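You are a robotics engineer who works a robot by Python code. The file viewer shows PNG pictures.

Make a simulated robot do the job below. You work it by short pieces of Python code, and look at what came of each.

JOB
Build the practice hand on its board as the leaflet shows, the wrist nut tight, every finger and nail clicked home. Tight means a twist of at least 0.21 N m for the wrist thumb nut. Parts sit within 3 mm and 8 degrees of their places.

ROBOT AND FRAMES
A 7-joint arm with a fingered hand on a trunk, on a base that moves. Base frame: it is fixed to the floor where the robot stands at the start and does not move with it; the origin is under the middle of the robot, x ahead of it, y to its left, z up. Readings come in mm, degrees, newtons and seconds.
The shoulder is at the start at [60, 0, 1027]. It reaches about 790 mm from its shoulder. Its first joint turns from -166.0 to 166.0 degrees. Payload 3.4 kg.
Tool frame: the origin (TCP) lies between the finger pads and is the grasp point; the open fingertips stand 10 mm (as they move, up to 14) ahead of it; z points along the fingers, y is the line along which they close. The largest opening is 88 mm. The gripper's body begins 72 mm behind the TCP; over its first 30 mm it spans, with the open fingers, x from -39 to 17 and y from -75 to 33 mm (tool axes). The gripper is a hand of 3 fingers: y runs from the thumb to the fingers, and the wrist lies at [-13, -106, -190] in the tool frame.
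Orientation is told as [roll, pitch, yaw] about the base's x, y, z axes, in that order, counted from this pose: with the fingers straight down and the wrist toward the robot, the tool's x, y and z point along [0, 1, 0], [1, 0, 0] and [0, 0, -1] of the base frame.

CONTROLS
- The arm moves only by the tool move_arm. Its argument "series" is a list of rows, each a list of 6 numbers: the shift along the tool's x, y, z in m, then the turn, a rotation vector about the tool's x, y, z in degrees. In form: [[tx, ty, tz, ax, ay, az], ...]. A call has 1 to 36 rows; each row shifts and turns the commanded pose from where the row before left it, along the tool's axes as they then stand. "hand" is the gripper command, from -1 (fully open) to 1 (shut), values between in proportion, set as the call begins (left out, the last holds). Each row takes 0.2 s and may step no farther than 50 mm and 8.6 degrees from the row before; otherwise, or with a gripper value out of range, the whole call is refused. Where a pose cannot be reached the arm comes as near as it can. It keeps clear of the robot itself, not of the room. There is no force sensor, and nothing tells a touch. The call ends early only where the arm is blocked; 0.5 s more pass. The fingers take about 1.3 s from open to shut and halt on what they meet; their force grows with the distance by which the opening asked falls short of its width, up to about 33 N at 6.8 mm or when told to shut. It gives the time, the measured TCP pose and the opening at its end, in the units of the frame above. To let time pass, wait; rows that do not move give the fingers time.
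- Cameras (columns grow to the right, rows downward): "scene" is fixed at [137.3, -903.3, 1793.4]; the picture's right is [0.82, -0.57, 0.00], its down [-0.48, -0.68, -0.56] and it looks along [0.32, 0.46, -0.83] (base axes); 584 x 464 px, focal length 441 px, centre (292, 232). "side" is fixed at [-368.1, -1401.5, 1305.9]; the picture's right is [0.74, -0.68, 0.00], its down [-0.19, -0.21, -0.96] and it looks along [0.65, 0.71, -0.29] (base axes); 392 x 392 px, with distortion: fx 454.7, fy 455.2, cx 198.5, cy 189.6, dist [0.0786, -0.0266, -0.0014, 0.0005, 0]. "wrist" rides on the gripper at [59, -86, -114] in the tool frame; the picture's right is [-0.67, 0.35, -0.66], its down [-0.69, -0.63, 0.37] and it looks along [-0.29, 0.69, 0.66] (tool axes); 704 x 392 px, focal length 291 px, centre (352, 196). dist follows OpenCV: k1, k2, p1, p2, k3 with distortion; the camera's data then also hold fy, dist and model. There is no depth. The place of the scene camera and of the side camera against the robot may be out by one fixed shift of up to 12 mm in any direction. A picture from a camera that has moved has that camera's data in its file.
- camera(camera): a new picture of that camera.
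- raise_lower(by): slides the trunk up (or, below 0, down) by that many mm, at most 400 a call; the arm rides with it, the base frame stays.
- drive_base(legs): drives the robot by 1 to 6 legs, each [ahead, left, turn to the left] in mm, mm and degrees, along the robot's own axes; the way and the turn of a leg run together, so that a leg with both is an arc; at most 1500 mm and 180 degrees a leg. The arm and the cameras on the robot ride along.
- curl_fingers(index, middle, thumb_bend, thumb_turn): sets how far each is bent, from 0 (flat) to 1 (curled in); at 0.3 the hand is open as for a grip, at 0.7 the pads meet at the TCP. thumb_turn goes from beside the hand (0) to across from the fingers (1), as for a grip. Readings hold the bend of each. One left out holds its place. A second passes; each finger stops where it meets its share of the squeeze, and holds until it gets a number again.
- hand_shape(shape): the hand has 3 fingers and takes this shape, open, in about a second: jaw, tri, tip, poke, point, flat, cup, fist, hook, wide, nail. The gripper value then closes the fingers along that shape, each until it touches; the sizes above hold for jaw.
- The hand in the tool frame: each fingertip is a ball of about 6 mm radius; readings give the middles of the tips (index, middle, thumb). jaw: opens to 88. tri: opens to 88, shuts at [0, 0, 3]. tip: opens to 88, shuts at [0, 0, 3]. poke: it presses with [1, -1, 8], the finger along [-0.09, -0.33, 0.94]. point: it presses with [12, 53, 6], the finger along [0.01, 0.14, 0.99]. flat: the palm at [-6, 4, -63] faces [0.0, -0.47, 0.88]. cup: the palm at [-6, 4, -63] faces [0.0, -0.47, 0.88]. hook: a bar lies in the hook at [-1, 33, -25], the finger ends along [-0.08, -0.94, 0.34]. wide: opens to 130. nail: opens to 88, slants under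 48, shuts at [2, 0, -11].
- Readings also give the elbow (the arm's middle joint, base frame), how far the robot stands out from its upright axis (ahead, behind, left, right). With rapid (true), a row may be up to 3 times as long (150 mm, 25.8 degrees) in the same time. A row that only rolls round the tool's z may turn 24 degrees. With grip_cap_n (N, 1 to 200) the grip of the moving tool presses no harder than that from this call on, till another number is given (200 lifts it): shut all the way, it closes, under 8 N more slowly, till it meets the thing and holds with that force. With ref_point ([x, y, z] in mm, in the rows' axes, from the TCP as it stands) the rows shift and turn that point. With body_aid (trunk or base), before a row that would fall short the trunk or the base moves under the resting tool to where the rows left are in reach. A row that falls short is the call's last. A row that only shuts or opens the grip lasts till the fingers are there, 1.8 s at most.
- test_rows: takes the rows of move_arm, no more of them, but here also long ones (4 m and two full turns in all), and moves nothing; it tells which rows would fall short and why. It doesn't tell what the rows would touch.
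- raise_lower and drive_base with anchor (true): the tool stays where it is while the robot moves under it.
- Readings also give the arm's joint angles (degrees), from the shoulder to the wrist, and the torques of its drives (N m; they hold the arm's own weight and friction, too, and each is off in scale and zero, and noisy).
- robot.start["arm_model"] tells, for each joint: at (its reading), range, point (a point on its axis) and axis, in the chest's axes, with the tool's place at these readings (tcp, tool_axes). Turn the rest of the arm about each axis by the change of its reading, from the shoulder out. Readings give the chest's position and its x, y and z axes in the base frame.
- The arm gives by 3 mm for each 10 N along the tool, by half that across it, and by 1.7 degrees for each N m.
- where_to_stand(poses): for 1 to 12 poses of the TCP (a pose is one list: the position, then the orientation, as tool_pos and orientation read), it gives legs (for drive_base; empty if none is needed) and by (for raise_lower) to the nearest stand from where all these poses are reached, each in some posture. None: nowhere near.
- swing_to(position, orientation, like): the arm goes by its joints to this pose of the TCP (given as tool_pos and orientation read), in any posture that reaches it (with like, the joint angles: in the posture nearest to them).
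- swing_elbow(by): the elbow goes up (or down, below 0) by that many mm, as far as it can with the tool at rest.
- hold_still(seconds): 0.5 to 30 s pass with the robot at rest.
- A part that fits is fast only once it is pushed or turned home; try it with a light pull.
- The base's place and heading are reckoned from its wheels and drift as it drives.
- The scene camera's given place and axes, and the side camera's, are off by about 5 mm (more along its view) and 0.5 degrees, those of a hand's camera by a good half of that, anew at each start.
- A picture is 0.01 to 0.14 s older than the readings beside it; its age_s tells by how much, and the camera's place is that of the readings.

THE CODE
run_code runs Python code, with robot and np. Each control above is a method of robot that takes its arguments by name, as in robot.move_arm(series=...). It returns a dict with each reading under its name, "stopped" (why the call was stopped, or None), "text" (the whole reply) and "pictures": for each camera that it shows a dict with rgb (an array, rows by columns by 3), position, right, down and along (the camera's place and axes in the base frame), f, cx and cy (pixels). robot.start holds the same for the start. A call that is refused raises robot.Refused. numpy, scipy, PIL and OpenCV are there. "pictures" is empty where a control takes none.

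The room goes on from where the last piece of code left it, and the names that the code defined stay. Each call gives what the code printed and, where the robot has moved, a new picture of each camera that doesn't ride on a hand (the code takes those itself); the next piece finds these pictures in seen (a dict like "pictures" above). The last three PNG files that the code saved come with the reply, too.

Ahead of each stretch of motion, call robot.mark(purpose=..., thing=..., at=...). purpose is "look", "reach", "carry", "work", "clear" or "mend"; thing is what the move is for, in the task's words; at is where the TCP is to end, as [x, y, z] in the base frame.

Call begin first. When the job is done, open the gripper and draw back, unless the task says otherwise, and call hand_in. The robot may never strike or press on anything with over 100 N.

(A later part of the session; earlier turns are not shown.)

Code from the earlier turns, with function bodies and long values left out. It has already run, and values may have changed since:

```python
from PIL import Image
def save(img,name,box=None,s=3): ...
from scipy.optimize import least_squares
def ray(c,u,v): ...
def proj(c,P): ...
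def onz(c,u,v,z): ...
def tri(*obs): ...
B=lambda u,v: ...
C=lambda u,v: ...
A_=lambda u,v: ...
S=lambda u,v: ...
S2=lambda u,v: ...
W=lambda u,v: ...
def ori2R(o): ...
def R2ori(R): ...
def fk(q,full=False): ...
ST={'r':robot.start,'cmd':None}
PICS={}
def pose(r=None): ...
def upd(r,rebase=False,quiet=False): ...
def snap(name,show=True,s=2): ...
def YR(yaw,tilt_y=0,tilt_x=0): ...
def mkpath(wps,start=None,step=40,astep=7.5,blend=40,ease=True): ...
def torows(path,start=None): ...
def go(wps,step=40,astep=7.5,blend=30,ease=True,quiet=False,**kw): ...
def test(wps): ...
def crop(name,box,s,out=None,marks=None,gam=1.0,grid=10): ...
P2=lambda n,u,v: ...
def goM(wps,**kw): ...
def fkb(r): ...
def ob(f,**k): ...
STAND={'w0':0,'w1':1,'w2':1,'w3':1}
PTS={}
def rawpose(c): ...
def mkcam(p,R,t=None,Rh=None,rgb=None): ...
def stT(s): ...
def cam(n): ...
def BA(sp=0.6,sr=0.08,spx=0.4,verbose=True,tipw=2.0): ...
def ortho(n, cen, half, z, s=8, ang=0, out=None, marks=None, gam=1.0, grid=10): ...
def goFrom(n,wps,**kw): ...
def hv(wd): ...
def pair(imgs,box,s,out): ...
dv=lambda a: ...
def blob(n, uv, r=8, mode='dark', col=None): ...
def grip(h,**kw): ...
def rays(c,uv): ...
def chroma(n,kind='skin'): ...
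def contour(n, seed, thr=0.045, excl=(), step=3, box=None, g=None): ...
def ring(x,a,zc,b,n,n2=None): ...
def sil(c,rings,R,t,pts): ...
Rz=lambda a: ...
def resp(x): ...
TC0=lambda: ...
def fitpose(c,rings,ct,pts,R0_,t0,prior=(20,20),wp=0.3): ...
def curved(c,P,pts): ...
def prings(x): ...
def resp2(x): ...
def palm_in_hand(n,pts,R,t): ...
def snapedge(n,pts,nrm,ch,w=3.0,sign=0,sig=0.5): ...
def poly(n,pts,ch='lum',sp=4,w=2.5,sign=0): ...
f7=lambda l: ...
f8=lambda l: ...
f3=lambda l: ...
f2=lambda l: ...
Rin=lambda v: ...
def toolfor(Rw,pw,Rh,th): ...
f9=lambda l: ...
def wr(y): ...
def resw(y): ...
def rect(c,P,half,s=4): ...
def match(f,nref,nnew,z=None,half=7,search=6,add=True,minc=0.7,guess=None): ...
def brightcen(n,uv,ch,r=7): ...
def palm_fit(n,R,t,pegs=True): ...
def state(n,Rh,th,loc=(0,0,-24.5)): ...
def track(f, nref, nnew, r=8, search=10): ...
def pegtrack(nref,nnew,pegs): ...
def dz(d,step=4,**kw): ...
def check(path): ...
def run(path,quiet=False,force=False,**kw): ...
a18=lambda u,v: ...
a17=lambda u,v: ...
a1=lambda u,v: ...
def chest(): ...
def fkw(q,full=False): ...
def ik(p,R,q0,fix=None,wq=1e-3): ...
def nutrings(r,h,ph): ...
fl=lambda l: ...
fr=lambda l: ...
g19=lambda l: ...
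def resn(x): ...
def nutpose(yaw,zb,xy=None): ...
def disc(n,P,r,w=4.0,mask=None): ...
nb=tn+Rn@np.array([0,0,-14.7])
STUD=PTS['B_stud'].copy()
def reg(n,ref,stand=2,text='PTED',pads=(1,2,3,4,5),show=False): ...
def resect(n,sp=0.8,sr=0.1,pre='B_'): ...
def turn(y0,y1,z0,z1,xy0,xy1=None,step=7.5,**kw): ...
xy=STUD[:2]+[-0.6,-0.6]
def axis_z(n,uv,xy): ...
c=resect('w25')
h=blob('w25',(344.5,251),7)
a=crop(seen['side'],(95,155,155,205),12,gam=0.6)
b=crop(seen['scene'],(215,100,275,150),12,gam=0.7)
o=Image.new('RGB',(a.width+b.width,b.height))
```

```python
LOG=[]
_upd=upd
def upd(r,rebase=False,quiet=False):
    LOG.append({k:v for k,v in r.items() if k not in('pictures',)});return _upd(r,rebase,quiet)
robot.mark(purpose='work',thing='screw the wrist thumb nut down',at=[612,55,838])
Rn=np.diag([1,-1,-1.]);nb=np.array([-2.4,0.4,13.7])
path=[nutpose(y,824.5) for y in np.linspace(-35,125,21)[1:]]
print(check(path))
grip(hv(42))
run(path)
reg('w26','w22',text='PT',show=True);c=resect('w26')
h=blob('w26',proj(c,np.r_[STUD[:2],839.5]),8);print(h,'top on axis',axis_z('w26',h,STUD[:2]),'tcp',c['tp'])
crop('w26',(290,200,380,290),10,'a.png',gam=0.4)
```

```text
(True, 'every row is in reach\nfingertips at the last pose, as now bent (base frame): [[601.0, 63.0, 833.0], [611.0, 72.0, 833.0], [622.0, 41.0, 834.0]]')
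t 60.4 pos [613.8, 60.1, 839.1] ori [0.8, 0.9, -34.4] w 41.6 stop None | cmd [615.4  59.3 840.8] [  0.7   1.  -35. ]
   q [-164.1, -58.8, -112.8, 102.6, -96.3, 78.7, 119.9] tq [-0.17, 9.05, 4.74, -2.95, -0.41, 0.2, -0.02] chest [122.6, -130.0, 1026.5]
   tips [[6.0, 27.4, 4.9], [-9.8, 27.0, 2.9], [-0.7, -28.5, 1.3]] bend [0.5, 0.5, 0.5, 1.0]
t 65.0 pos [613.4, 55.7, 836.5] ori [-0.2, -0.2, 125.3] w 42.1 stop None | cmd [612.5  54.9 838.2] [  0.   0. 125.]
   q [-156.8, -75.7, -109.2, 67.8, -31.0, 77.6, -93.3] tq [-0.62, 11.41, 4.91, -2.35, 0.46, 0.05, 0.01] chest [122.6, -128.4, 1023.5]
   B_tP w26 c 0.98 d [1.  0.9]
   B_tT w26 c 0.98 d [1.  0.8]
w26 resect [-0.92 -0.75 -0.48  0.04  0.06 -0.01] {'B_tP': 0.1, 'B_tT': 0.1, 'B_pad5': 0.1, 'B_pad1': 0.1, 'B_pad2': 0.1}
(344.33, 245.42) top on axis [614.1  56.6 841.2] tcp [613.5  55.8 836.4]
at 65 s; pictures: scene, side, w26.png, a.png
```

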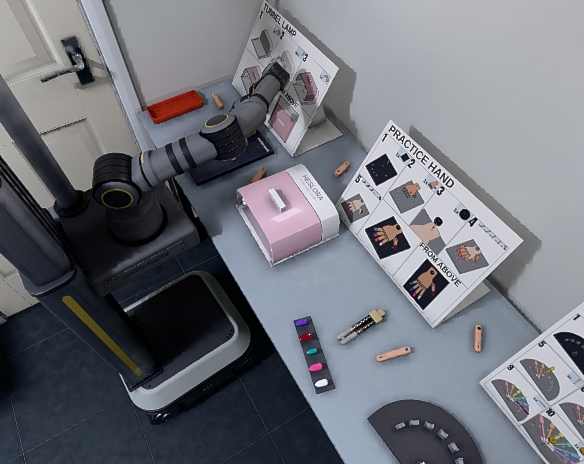

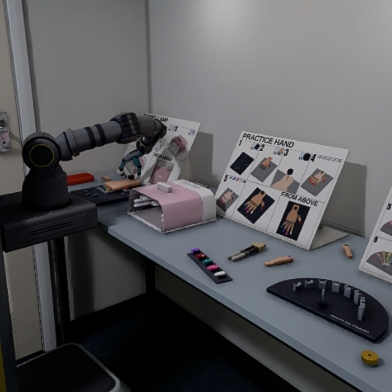

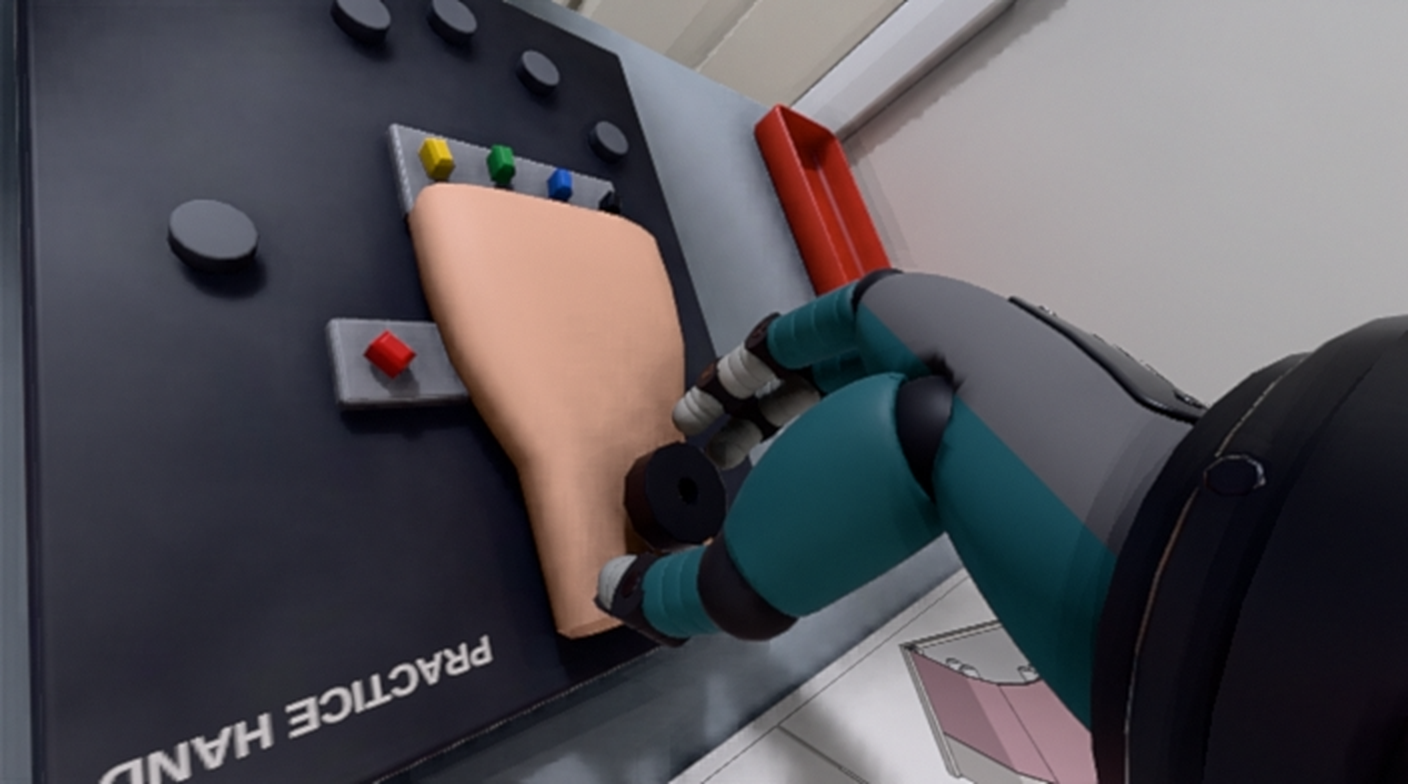

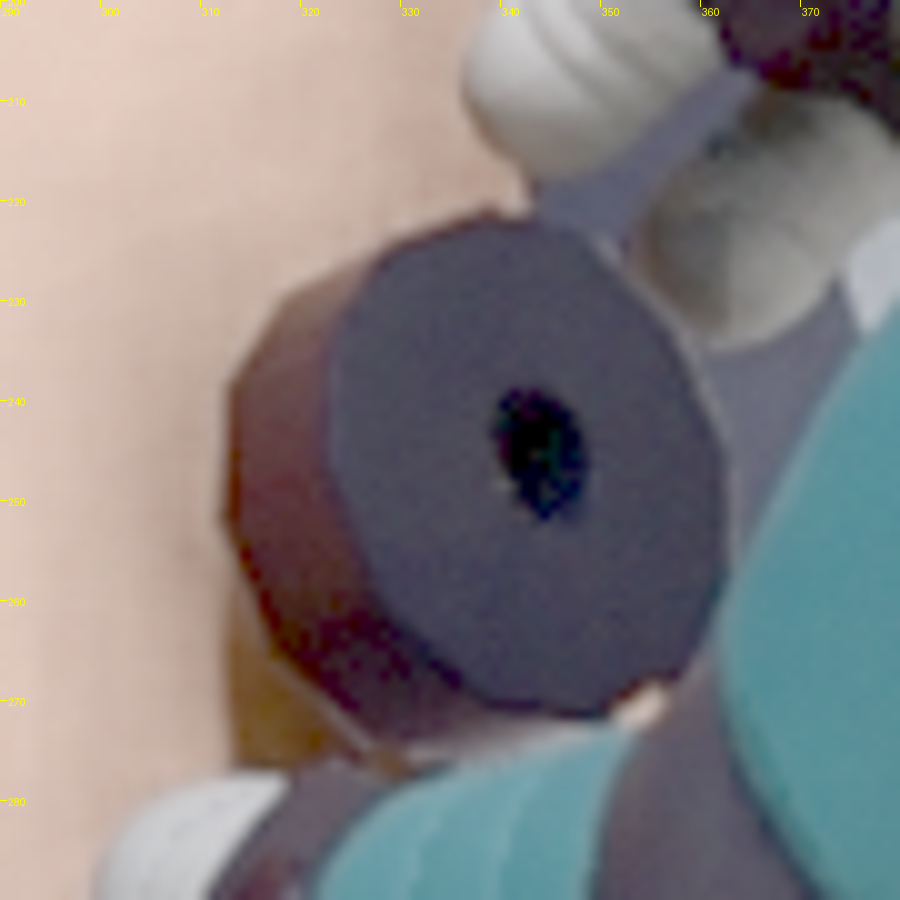

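```python
robot.mark(purpose='work',thing='screw the wrist thumb nut down',at=[612,59,837])
XY=STUD[:2]+np.array([-0.6,-0.6])
run([nutpose(125,826,XY)],quiet=True)
grip(1,grip_cap_n=16)
turn(125,45,826,825,XY)
reg('w27','w21',text='PTED',show=True);c=resect('w27')
h=blob('w27',proj(c,np.r_[STUD[:2],840.5]),8);print(h,'top on axis',axis_z('w27',h,STUD[:2]),'tcp',c['tp'])
crop('w27',(290,200,380,290),10,'a.png',gam=0.4)
```

```text
t 67.3 pos [612.0, 54.6, 838.7] ori [-0.2, -0.2, 125.2] w 19.7 stop None | cmd [611.9  54.3 839.7] [  0.   0. 125.]
   q [-156.5, -75.4, -109.1, 68.5, -31.0, 77.3, -92.9] tq [0.66, 11.4, 4.87, -2.42, 0.09, 0.17, -0.03] chest [122.6, -128.2, 1023.6]
   tips [[6.3, 13.4, 4.4], [-8.9, 14.4, 2.8], [-0.2, -18.0, 1.7]] bend [0.62, 0.62, 0.59, 1.0]
t 70.2 pos [612.1, 58.1, 837.7] ori [0.0, -0.4, 45.4] w 17.8 stop None | cmd [611.7  57.5 838.7] [ 0.  0. 45.]
   q [-155.4, -36.5, -133.6, 112.2, -25.0, 9.5, -13.4] tq [-1.32, 7.27, 2.87, -2.08, 0.25, 0.23, 0.08] chest [122.7, -128.4, 1023.6]
   B_tP w27 c 1.0 d [0.  0.6]
   B_tT w27 c 0.99 d [0.  0.5]
w27 resect [-0.11 -0.45  0.01 -0.    0.   -0.01] {'B_tP': 0.0, 'B_tT': 0.0}
(342.8, 248.84) top on axis [614.2  57.  840.7] tcp [613.   58.7 837.9]
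at 70 s; pictures: scene, side, w27.png, a.png
```

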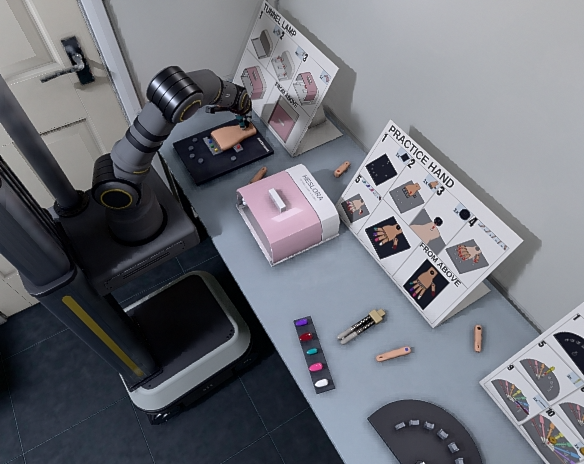

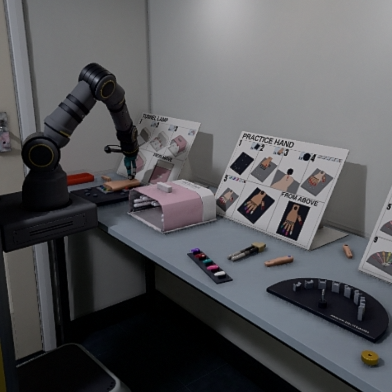

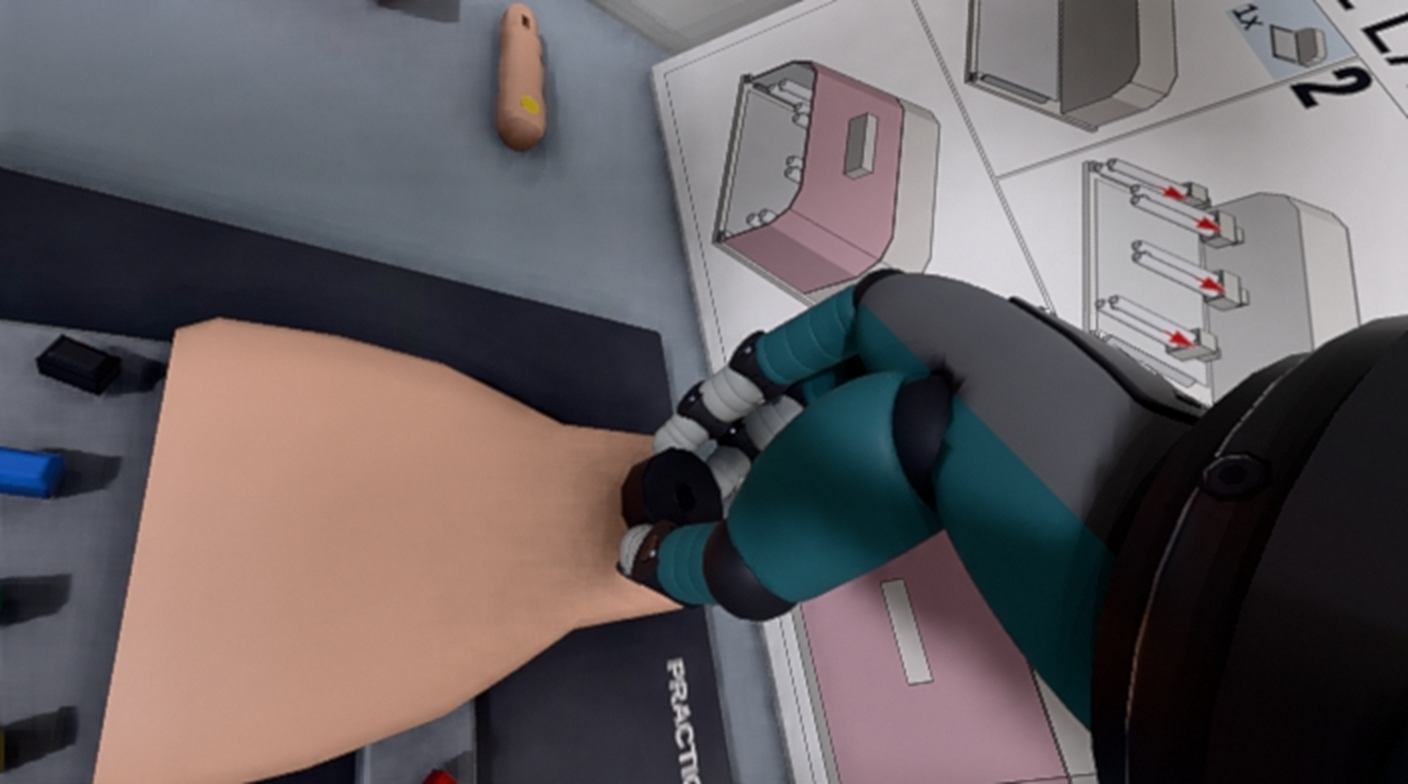

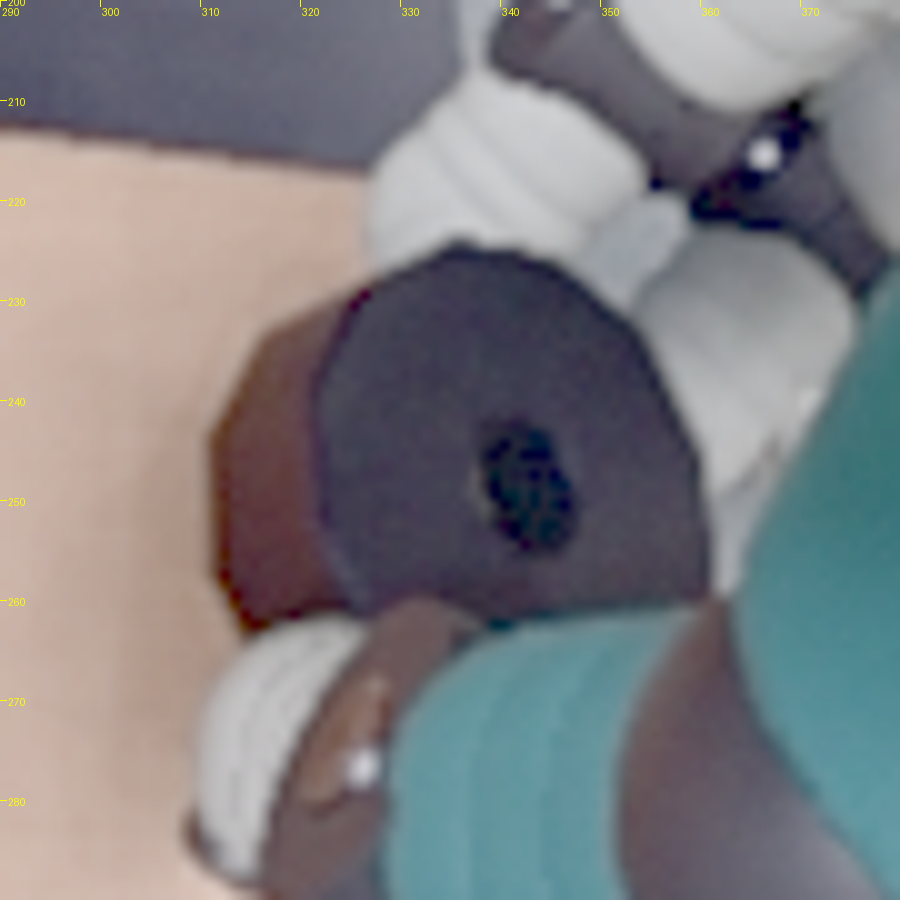

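```python
FREE=[([-9.8,-21.1,-96.3,101.4,16.6,74.9,-91.5],[-0.3,3.23,2.13,-5.04,0.4,0.11,-0.01]),([-0.8,0.5,-65.1,124.2,39.4,28.0,-59.9],[-0.08,-2.56,-0.31,-5.55,0.25,-0.07,-0.05]),
([-13.7,43.1,-49.7,97.1,-7.4,49.4,91.2],[0.11,-8.77,-3.51,-4.43,-0.27,0.09,0.02]),([-2.4,54.1,-45.0,86.0,-2.7,47.7,89.5],[-0.73,-11.14,-4.29,-3.72,-0.41,-0.08,0.01]),
([-1.8,58.5,-43.6,85.2,-1.4,45.7,92.0],[-0.57,-11.4,-4.31,-3.46,-0.35,-0.05,-0.02]),([-41.5,69.8,-26.3,46.9,1.7,97.7,111.7],[-0.65,-12.91,-1.86,-4.58,-0.08,0.23,-0.04]),
([-69.2,24.4,-36.7,107.5,-25.1,61.7,113.3],[-0.28,-7.33,-1.91,-4.55,-0.41,0.25,0.01]),([-67.1,-29.4,-38.4,146.6,-62.9,62.4,105.6],[-0.52,0.08,1.65,-5.1,-0.33,0.13,0.03]),
([-51.7,-71.2,-102.8,102.1,-38.4,54.2,-66.5],[-0.63,7.84,5.74,-2.1,0.35,-0.04,-0.05]),([-56.3,-69.9,-112.4,100.7,-33.6,47.2,-73.2],[-0.31,9.02,5.33,-1.73,0.35,-0.11,-0.04]),
([-130.9,-56.9,-107.0,101.0,-28.9,42.0,-51.0],[-0.39,8.43,5.58,-3.13,0.32,-0.16,0.03]),([-152.1,-73.5,-106.1,74.8,-33.1,71.9,-81.7],[-0.57,10.21,5.29,-2.32,0.31,0.0,-0.02]),
([-164.1,-58.8,-112.8,102.6,-96.3,78.7,119.9],[-0.17,9.05,4.74,-2.95,-0.41,0.2,-0.02]),([-156.8,-75.7,-109.2,67.8,-31.0,77.6,-93.3],[-0.62,11.41,4.91,-2.35,0.46,0.05,0.01])]
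def greg(q):
    p,R,ps,axs=fk(np.array(q,float),True);up=np.array([0,0,1.]);ps=ps/1000;p=p/1000
    def mass(P,k): return np.array([axs[i]@np.cross(P-ps[i],up) if i<=k else 0 for i in range(7)])
    def mom(v,k): return np.array([axs[i]@np.cross(v,up) if i<=k else 0 for i in range(7)])
    return np.stack([mass(ps[3],2),mass(ps[2],2),mass(ps[5],4),mass(ps[4],4),mass(ps[5],6),mom(R[:,0]*.1,6),mom(R[:,1]*.1,6),mom(R[:,2]*.1,6),mom(axs[5]*.1,4),mom(axs[3]*.1,3)],1)
SJ=np.array([.3,.45,.3,.3,.08,.08,.03])
def gfit():
    global GW
    Gs=[greg(q) for q,t in FREE];Ts=np.array([t for q,t in FREE])
    f=lambda x:np.r_[((np.array([g@x[:10] for g in Gs])*x[10:17]+x[17:]-Ts)/SJ).ravel(),(x[10:17]-1)/0.05,x[17:]/SJ/2,x[:10]/20]
    s=least_squares(f,np.r_[np.zeros(10),np.ones(7),np.zeros(7)]);GW=s.x
    with np.printoptions(precision=2): print('gravity fit rms',(s.fun[:Ts.size].reshape(-1,7)*SJ).std(0),'scale',GW[10:17])
gfit()
def wrench(r=None,show=True,mprior=0.3):
    # force and moment that the hand puts on the thing (base axes, at the TCP)
    r=r or ST['r'];q=r['joint angles'];p,R,ps,axs=fk(np.array(q,float),True)
    d=(np.array(r['joint torques'])-GW[17:])/GW[10:17]-greg(q)@GW[:10]
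    J=np.c_[np.cross(axs,(p-ps)/1000),axs];A=np.r_[J/SJ[:,None],np.diag([1/30]*3+[1/0.1,1/0.1,1/max(mprior,1e-3)])]
    x=np.linalg.lstsq(A,np.r_[d/SJ,np.zeros(6)],rcond=None)[0];sdv=np.sqrt(np.diag(np.linalg.inv(A.T@A)))
    if show:
        with np.printoptions(precision=2): print('   F',x[:3].round(1),'Mz %.2f +- %.2f'%(x[5],sdv[5]),'resid',d)
    return x
wrench(mprior=2)
turn(45,-35,825,825,XY);wrench(mprior=2)
c=snap('w28',show=False);STAND['w28']=2
crop('w28',(290,200,380,290),10,'a.png',gam=0.4)
```

```text
gravity fit rms [0.24 0.32 0.19 0.18 0.07 0.06 0.03] scale [1.   0.98 1.02 1.01 1.01 0.98 1.  ]
   F [-3.3  0.7 -1.7] Mz -0.05 +- 0.08 resid [-0.92 -0.83  0.15  2.06  0.19  0.59  0.09]
t 74.4 pos [614.9, 56.4, 838.1] ori [0.1, -0.1, -34.5] w 17.9 stop None | cmd [614.7  58.2 838.7] [  0.   0. -35.]
   q [-162.9, -62.0, -110.3, 102.9, -99.8, 82.3, 119.9] tq [-1.68, 7.77, 5.3, -2.41, -0.11, -0.28, 0.07] chest [121.7, -129.5, 1025.5]
   F [-0.2  2.5 -1.7] Mz -0.09 +- 0.07 resid [-1.27 -1.3   0.43  0.27  0.24 -0.49  0.08]
at 74 s; pictures: scene, side, a.png
```

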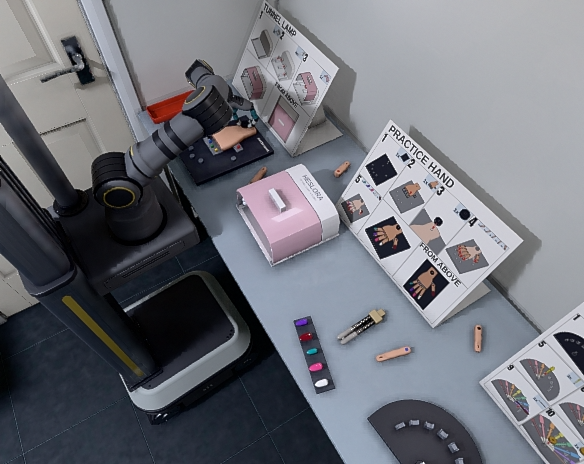

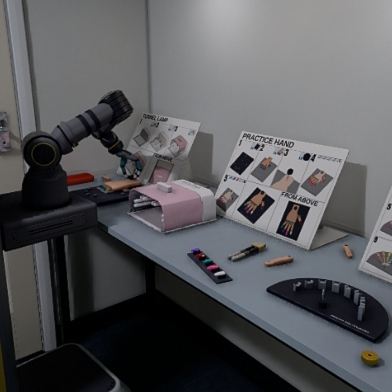

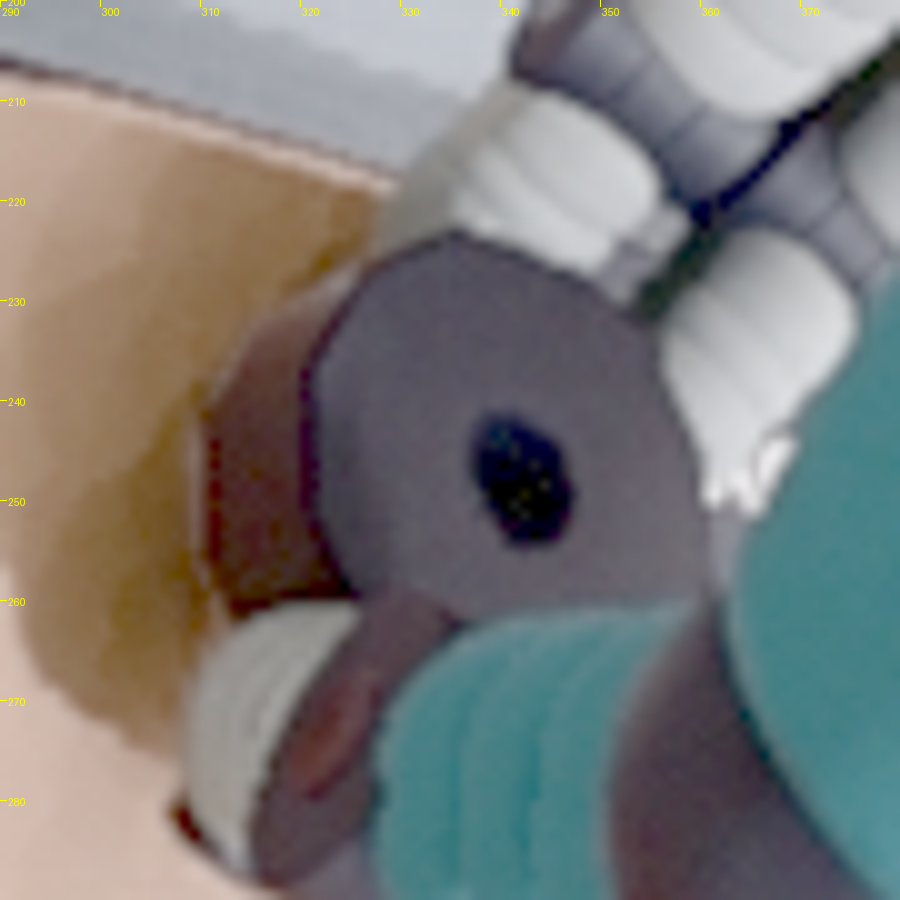

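```python
def back(y0,y1,z,n=11):
    p,R=ST['cmd'];w=np.r_[0.6,np.ones(n-2),0.6];s=np.cumsum(w)/w.sum()
    path=[(p,YR(y0+(y1-y0)*t)) for t in s]+[nutpose(y1,z,XY)]
    return run(path)
def nutmeas(n):
    reg(n,'w26',text='PT');c=resect(n,sp=3,sr=0.6)
    h=blob(n,proj(c,np.r_[STUD[:2],840.]),9);print(h,'top on axis',axis_z(n,h,STUD[:2]),'tcp',c['tp'],R2ori(c['tR']));return c
grip(hv(45))
back(-35,125,825.5)
c=nutmeas('w29')
pair([PICS['w26']['rgb'],PICS['w29']['rgb']],(250,190,390,330),6,'a.png')
```

```text
t 75.8 pos [615.1, 55.9, 836.3] ori [-0.2, -0.2, -34.6] w 44.3 stop None | cmd [614.7  58.2 838.7] [  0.   0. -35.]
   q [-163.1, -62.2, -110.3, 102.6, -99.8, 82.6, 119.8] tq [-0.26, 9.11, 4.98, -2.73, -0.42, 0.25, -0.02] chest [121.7, -129.1, 1025.4]
   tips [[5.2, 28.3, 3.0], [-8.2, 29.0, 3.6], [0.2, -29.2, 2.4]] bend [0.49, 0.5, 0.51, 1.0]
t 78.7 pos [612.3, 54.4, 837.0] ori [0.0, 0.0, 125.4] w 44.3 stop None | cmd [611.9  54.3 839.2] [  0.   0. 125.]
   q [-156.9, -75.8, -109.4, 67.9, -31.3, 77.6, -93.4] tq [0.02, 11.26, 5.2, -1.89, 0.32, 0.02, 0.03] chest [121.9, -129.4, 1025.3]
   B_tP w29 c 1.0 d [-0.8  0. ]
   B_tT w29 c 1.0 d [-0.8 -0. ]
w29 resect [ 0.73  0.03 -0.19 -0.04  0.09  0.12] {'B_tP': 0.0, 'B_tT': 0.0, 'B_pad5': 0.0, 'B_pad1': 0.1, 'B_pad2': 0.0}
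(343.1, 246.54) top on axis [614.   56.6 840.6] tcp [613.3  55.5 837.3] [  0.1  -0.  125.4]
at 79 s; pictures: scene, side, a.png
```

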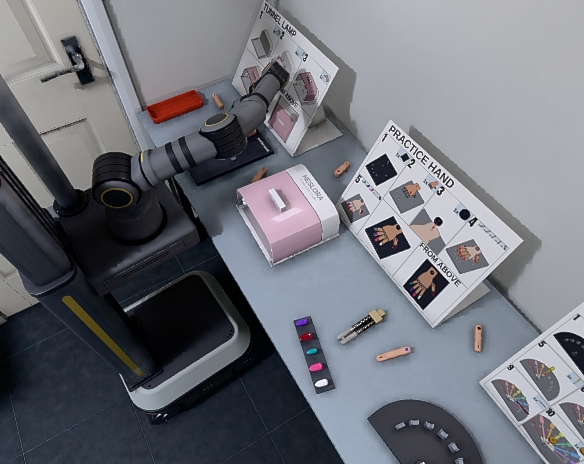

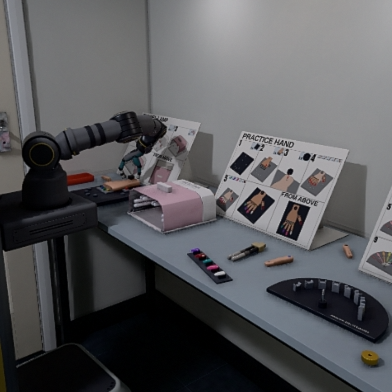

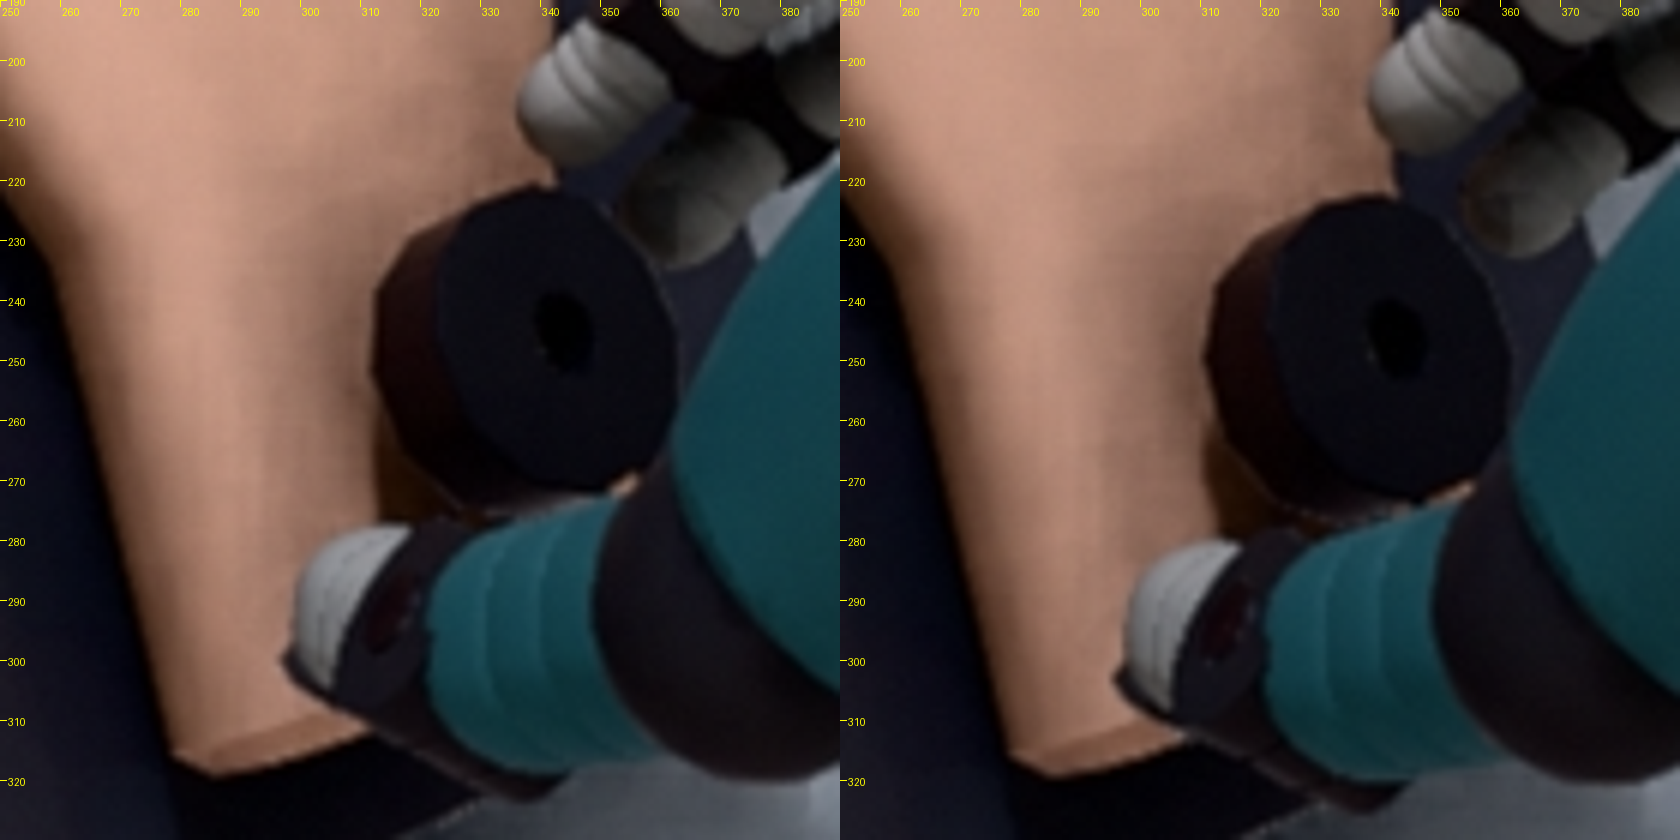

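```python
Y0,Y1=125,-38
print(check([nutpose(y,825,XY) for y in np.linspace(125,Y1,21)[1:]])[1][:120])
def stroke(z,segs=2,lim=0.22):
    grip(1,grip_cap_n=16);ys=np.linspace(Y0,Y1,segs+1);z0=z
    for a,b in zip(ys[:-1],ys[1:]):
        turn(a,b,z,z-0.6/segs,XY,step=8,quiet=True);z-=0.6/segs;x=wrench(mprior=2)
        if x[5]<-lim: print('resistance at',b);return b,z
    return None,z
zc=825.5
for i in (30,31):
    stop,zc=stroke(zc)
    if stop is not None: break
    grip(hv(45));back(Y1,Y0,zc);c=nutmeas(f'w{i}')
```

```text
every row is in reach
fingertips at the last pose, as now bent (base frame): [[641.0, 43.0, 833.0], [632.0, 33.0, 833.0]
t 80.3 pos [612.0, 54.4, 836.5] ori [0.1, 0.0, 125.3] w 22.6 stop None | cmd [611.9  54.3 839.2] [  0.   0. 125.]
   q [-156.9, -75.8, -109.5, 68.0, -31.4, 77.5, -93.3] tq [0.34, 11.49, 5.49, -2.64, 0.29, -0.13, -0.07] chest [121.8, -129.3, 1025.3]
   tips [[5.3, 16.1, 2.8], [-10.4, 16.4, 3.7], [0.3, -17.1, 2.0]] bend [0.62, 0.61, 0.59, 1.0]
   F [ 0.5 -2.2 -1.6] Mz -0.06 +- 0.08 resid [ 1.02 -0.08 -1.49  0.32 -0.09  0.24 -0.04]
   F [ 1.7 -2.   2.3] Mz 0.05 +- 0.07 resid [ 1.55  0.63  0.3  -1.08 -0.5   0.4  -0.01]
t 89.1 pos [615.7, 57.6, 836.7] ori [0.2, -0.2, -37.4] w 43.6 stop None | cmd [614.8  58.2 838.6] [  0.   0. -38.]
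   q [-163.4, -64.7, -108.8, 101.0, -100.7, 85.7, 121.1] tq [-0.28, 9.05, 5.2, -2.51, -0.41, 0.24, -0.02] chest [122.9, -129.8, 1025.6]
   tips [[5.5, 27.7, 3.7], [-8.9, 27.8, 4.2], [-0.4, -29.6, 2.9]] bend [0.5, 0.5, 0.5, 1.0]
t 91.9 pos [611.5, 52.3, 837.1] ori [0.0, 0.0, 125.7] w 43.6 stop None | cmd [611.9  54.3 838.6] [  0.   0. 125.]
   q [-156.6, -76.6, -108.6, 68.0, -32.3, 77.8, -93.2] tq [0.01, 11.46, 5.5, -1.86, 0.32, 0.02, 0.02] chest [122.1, -129.9, 1028.3]
   B_tP w30 c 1.0 d [-0.7 -0.7]
   B_tT w30 c 0.99 d [-0.6 -0.8]
w30 resect [ 0.87  0.94 -0.51  0.06  0.08 -0.14] {'B_tP': 0.1, 'B_tT': 0.1, 'B_pad5': 0.0, 'B_pad1': 0.1, 'B_pad2': 0.0}
(343.26, 245.97) top on axis [613.9  56.6 840.2] tcp [613.4  55.3 836.8] [  0.   -0.1 125.3]
t 93.5 pos [610.8, 55.2, 835.8] ori [0.0, 0.0, 125.6] w 18.0 stop None | cmd [611.9  54.3 838.6] [  0.   0. 125.]
   q [-156.6, -76.6, -108.6, 68.2, -32.4, 77.6, -93.0] tq [1.04, 11.29, 4.7, -3.06, -0.1, 0.18, -0.05] chest [122.1, -129.4, 1028.3]
   tips [[6.1, 13.7, 4.1], [-8.8, 15.5, 3.8], [0.5, -17.5, 2.3]] bend [0.62, 0.61, 0.6, 1.0]
   F [ 1.  -1.6  0.8] Mz -0.02 +- 0.08 resid [ 0.58  0.72 -0.92 -0.83 -0.16 -0.05 -0.04]
   F [-0.1 -0.1  0.7] Mz -0.04 +- 0.07 resid [-0.28 -0.22  0.09 -0.36 -0.05  0.16  0.01]
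t 102.2 pos [615.5, 57.3, 835.9] ori [-0.1, -0.1, -37.4] w 44.6 stop None | cmd [614.8  58.2 838. ] [  0.   0. -38.]
   q [-163.3, -64.9, -108.5, 100.8, -100.8, 86.1, 120.8] tq [-0.3, 9.17, 5.17, -2.56, -0.4, 0.25, -0.02] chest [122.4, -129.8, 1026.8]
   tips [[5.3, 29.3, 3.2], [-8.8, 28.4, 3.1], [-0.7, -29.3, 2.0]] bend [0.49, 0.5, 0.5, 1.0]
t 105.2 pos [613.7, 53.1, 835.9] ori [-0.1, 0.1, 125.3] w 44.6 stop None | cmd [611.9  54.3 838. ] [  0.   0. 125.]
   q [-156.3, -77.5, -107.2, 67.9, -34.0, 78.1, -92.4] tq [0.05, 10.63, 5.54, -1.71, 0.42, 0.02, 0.03] chest [121.4, -129.4, 1026.9]
   B_tP w31 c 1.0 d [ 0.1 -0. ]
   B_tT w31 c 1.0 d [ 0.1 -0. ]
w31 resect [-0.1   0.07 -0.13 -0.08  0.05  0.07] {'B_tP': 0.0, 'B_tT': 0.1, 'B_pad5': 0.0, 'B_pad1': 0.0, 'B_pad2': 0.1}
(344.74, 243.56) top on axis [614.1  56.6 839.8] tcp [614.5  54.  836. ] [ -0.    0.2 125.2]
at 105 s; pictures: scene, side
```

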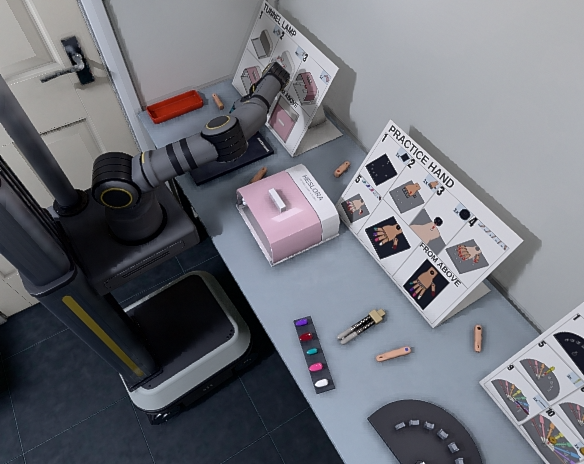

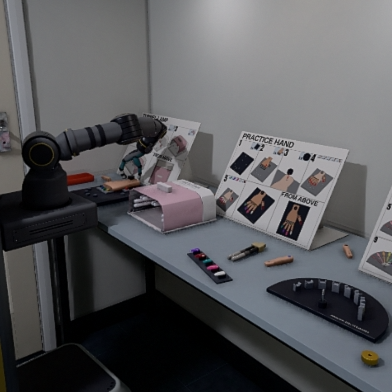

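```python
def stroke(z,segs=3,lim=0.15,cap=8):
    grip(1,grip_cap_n=cap);ys=np.linspace(Y0,Y1,segs+1)
    for a,b in zip(ys[:-1],ys[1:]):
        turn(a,b,z,z-0.4/segs,XY,step=8.3,quiet=True);z-=0.4/segs;x=wrench(mprior=2)
        if x[5]<-lim: print('resistance at',b);return b,z
    return None,z
zc=825.0;zlast=839.8
for i in (32,33,34):
    stop,zc=stroke(zc)
    if stop is not None: break
    grip(hv(45));back(Y1,Y0,zc);c=nutmeas(f'w{i}')
    zn=axis_z(f'w{i}',blob(f'w{i}',proj(c,np.r_[STUD[:2],839.5]),9),STUD[:2])[2]
    if zlast-zn<0.25: print('nut did not follow');break
    zlast=zn
c=snap('wx',show=True)
```

```text
t 106.8 pos [612.8, 53.9, 836.1] ori [-0.1, 0.2, 125.2] w 20.6 stop None | cmd [611.9  54.3 838. ] [  0.   0. 125.]
   q [-156.3, -77.5, -107.2, 68.0, -34.0, 78.0, -92.2] tq [0.84, 11.56, 4.99, -2.67, -0.01, 0.06, -0.04] chest [121.2, -129.1, 1026.9]
   tips [[6.2, 16.2, 3.1], [-10.2, 15.9, 4.3], [1.7, -17.4, 2.2]] bend [0.6, 0.6, 0.6, 1.0]
   F [ 2.  -2.4  3.9] Mz -0.08 +- 0.07 resid [ 1.3   1.66  0.45 -2.02 -0.23 -0.45 -0.  ]
   F [ 3.5 -0.5  0.7] Mz -0.09 +- 0.06 resid [ 0.73  0.33 -0.23 -2.   -0.27  0.39  0.03]
   F [ 2.7 -1.3  2.7] Mz -0.06 +- 0.07 resid [ 1.13  0.76  0.39 -1.51 -0.79  0.39  0.11]
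t 115.4 pos [616.4, 57.2, 839.4] ori [0.2, -0.2, -37.5] w 44.1 stop None | cmd [614.8  58.2 838.3] [  0.   0. -38.]
   q [-163.8, -63.4, -109.7, 101.0, -99.7, 84.8, 121.4] tq [-0.3, 9.06, 5.07, -2.61, -0.41, 0.25, -0.02] chest [122.2, -129.6, 1026.2]
   tips [[5.2, 28.1, 3.2], [-8.5, 27.4, 3.8], [-0.2, -28.9, 3.3]] bend [0.5, 0.49, 0.5, 1.0]
t 118.3 pos [613.2, 53.2, 838.1] ori [0.0, 0.2, 125.4] w 44.3 stop None | cmd [611.9  54.3 838.3] [  0.   0. 125.]
   q [-156.8, -76.3, -109.0, 67.6, -32.0, 77.9, -93.3] tq [-0.14, 11.19, 5.47, -2.02, 0.44, 0.19, -0.04] chest [123.3, -130.5, 1026.8]
   B_tP w32 c 0.99 d [-0.4  0.4]
   B_tT w32 c 0.99 d [-0.4  0.3]
w32 resect [ 0.39 -0.21 -0.44  0.05  0.01 -0.  ] {'B_tP': 0.0, 'B_tT': 0.0, 'B_pad5': 0.0, 'B_pad1': 0.0, 'B_pad2': 0.0}
(343.12, 243.87) top on axis [614.   56.6 839.4] tcp [614.6  53.4 837.6] [  0.    0.1 125.2]
t 120.1 pos [612.9, 53.6, 838.1] ori [0.0, 0.1, 125.4] w 21.6 stop None | cmd [611.9  54.3 838.3] [  0.   0. 125.]
   q [-156.8, -76.3, -108.9, 67.6, -32.0, 77.9, -93.2] tq [0.16, 11.13, 5.19, -2.54, 0.27, 0.21, -0.03] chest [123.3, -130.4, 1026.8]
   tips [[5.3, 18.6, 4.2], [-9.0, 19.2, 2.3], [0.5, -15.2, 3.7]] bend [0.58, 0.59, 0.62, 1.0]
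   F [ 2.3 -0.5  1.8] Mz 0.04 +- 0.07 resid [ 0.73  0.27  0.54 -1.47 -0.14 -0.49 -0.07]
   F [3.8 2.7 1.6] Mz -0.09 +- 0.06 resid [-0.52  0.8   1.36 -1.67 -0.56 -0.36  0.15]
   F [ 5.7 -0.3  2.6] Mz -0.03 +- 0.07 resid [ 1.07  1.97  0.28 -2.05 -1.41  0.08  0.2 ]
t 128.7 pos [614.7, 56.5, 838.0] ori [-0.1, -0.1, -37.3] w 44.4 stop None | cmd [614.8  58.2 837.9] [  0.   0. -38.]
   q [-164.1, -62.3, -110.7, 101.3, -98.7, 83.9, 121.5] tq [-0.27, 9.0, 5.01, -2.67, -0.38, 0.27, -0.03] chest [121.9, -129.4, 1027.8]
   tips [[5.5, 28.0, 3.0], [-8.5, 28.8, 4.0], [-0.2, -29.7, 1.9]] bend [0.5, 0.5, 0.52, 1.0]
t 131.6 pos [613.3, 52.4, 836.7] ori [0.0, -0.1, 125.7] w 44.9 stop None | cmd [611.9  54.3 837.9] [  0.   0. 125.]
   q [-157.0, -76.1, -109.4, 67.4, -31.4, 78.0, -93.8] tq [0.08, 11.5, 5.34, -1.91, 0.32, 0.03, 0.01] chest [123.2, -129.2, 1027.2]
   B_tP w33 c 0.99 d [-0.2 -0.6]
   B_tT w33 c 1.0 d [-0.3 -0.7]
w33 resect [ 0.21  0.66 -0.09 -0.02  0.11  0.12] {'B_tP': 0.0, 'B_tT': 0.0, 'B_pad5': 0.0, 'B_pad1': 0.1, 'B_pad2': 0.0}
(342.01, 244.81) top on axis [614.   56.6 838.9] tcp [614.4  53.9 837.6] [  0.1  -0.2 125.6]
t 133.4 pos [613.0, 52.7, 836.6] ori [0.0, 0.0, 125.6] w 22.8 stop None | cmd [611.9  54.3 837.9] [  0.   0. 125.]
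   q [-156.9, -76.1, -109.3, 67.5, -31.5, 77.9, -93.7] tq [0.45, 11.32, 5.05, -2.94, 0.11, -0.07, -0.06] chest [123.0, -129.0, 1027.2]
   tips [[4.9, 18.0, 3.4], [-8.3, 17.3, 2.3], [0.0, -16.0, 1.8]] bend [0.6, 0.6, 0.6, 1.0]
   F [ 4.5 -1.1 -1.5] Mz -0.08 +- 0.07 resid [ 1.38  0.85 -1.07 -1.67 -0.49 -0.73 -0.09]
   F [ 3.9 -4.6  2.8] Mz -0.08 +- 0.06 resid [ 2.83  1.75 -1.11 -2.43 -0.74  1.09 -0.06]
   F [ 3.1 -4.6  1.6] Mz -0.02 +- 0.06 resid [ 2.6   0.68 -1.19 -1.69 -0.81  1.02  0.02]
t 142.1 pos [616.8, 54.4, 836.7] ori [0.2, -0.1, -37.2] w 44.1 stop None | cmd [614.8  58.2 837.5] [  0.   0. -38.]
   q [-163.7, -62.1, -110.9, 101.4, -98.8, 83.2, 121.3] tq [-0.29, 9.12, 4.97, -2.72, -0.4, 0.26, -0.02] chest [121.9, -129.9, 1026.9]
   tips [[6.6, 28.5, 2.8], [-8.6, 28.1, 3.5], [0.0, -30.0, 2.2]] bend [0.5, 0.5, 0.5, 1.0]
t 145.0 pos [612.9, 50.9, 836.9] ori [0.0, -0.2, 125.9] w 44.2 stop None | cmd [611.9  54.3 837.5] [  0.   0. 125.]
   q [-156.7, -76.2, -109.5, 67.4, -31.3, 78.1, -94.2] tq [0.09, 11.46, 5.4, -1.93, 0.33, 0.04, 0.02] chest [122.7, -128.4, 1028.1]
   B_tP w34 c 0.99 d [-0.6  0.2]
   B_tT w34 c 0.99 d [-0.7  0.2]
w34 resect [ 0.67 -0.17 -0.24  0.03  0.09  0.06] {'B_tP': 0.0, 'B_tT': 0.1, 'B_pad5': 0.0, 'B_pad1': 0.0, 'B_pad2': 0.0}
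(344.9, 243.61) top on axis [613.9  56.6 838.6] tcp [614.4  51.9 836.9] [  0.   -0.3 125.7]
at 145 s; pictures: scene, side, wx.png
```

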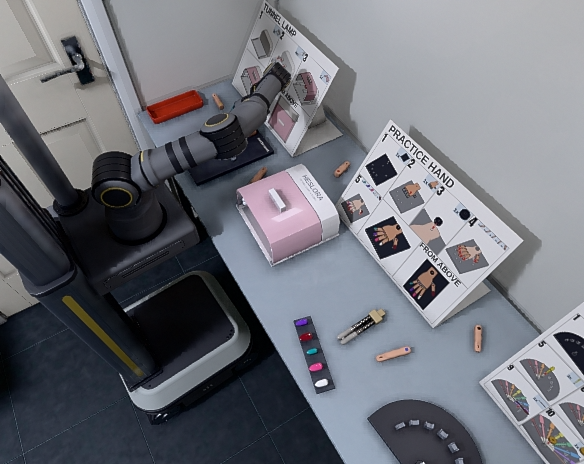

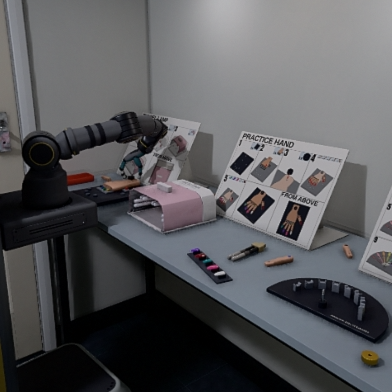

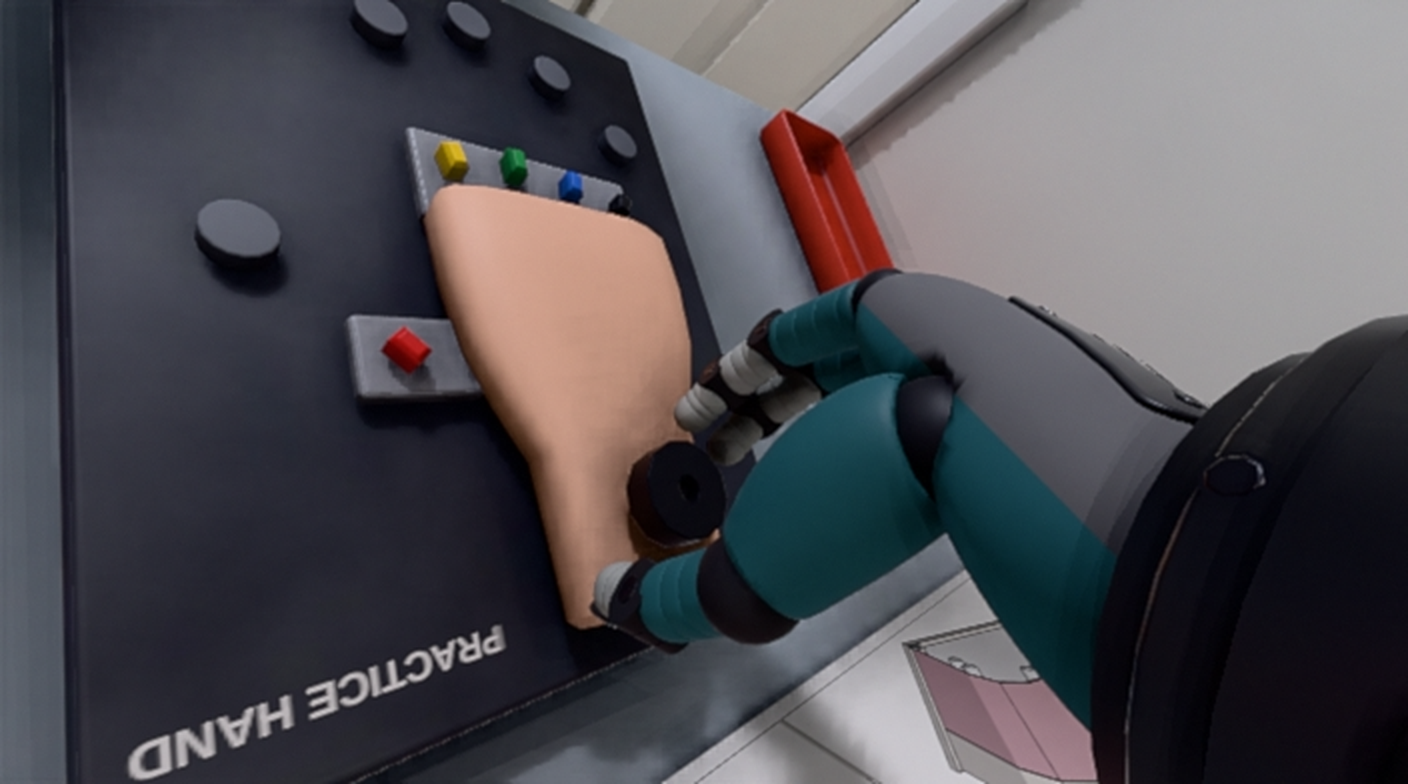

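```python
XY=STUD[:2].copy()
def recentre(n,z):
    c=cam(n);ST['cmd']=(c['tp'].copy(),c['tR'].copy());run([nutpose(Y0,z,XY)],quiet=True)
zc=823.3
recentre('w34',zc)
stop,zc=stroke(zc,segs=4,lim=0.15,cap=10)
c=snap('w35',show=False);STAND['w35']=2
pair([PICS['w28']['rgb'],PICS['w35']['rgb']],(290,200,380,290),9,'a.png')
```

```text
t 147.6 pos [611.4, 54.6, 836.8] ori [-0.2, 0.5, 125.2] w 20.2 stop None | cmd [612.5  54.9 837. ] [  0.   0. 125.]
   q [-156.6, -75.7, -109.5, 68.8, -31.6, 76.7, -93.0] tq [0.55, 11.6, 4.97, -2.97, 0.07, 0.14, -0.03] chest [122.6, -128.1, 1028.0]
   tips [[4.6, 15.6, 4.2], [-10.7, 17.4, 3.3], [0.2, -17.5, 2.1]] bend [0.61, 0.62, 0.6, 1.0]
   F [-1.5 -2.1  1.6] Mz -0.09 +- 0.07 resid [ 0.93  0.52 -0.13  0.28 -0.01  0.3   0.08]
   F [-2.3 -0.4  1. ] Mz -0.10 +- 0.08 resid [0.04 0.13 0.24 0.92 0.15 0.23 0.1 ]
   F [-3.   1.6  1.8] Mz 0.01 +- 0.06 resid [-0.88 -0.75  1.81  0.69  0.23 -0.44  0.03]
   F [-0.1  2.2  1. ] Mz -0.07 +- 0.07 resid [-1.08 -0.34  1.06 -0.15 -0.08 -0.3   0.09]
at 154 s; pictures: scene, side, a.png
```

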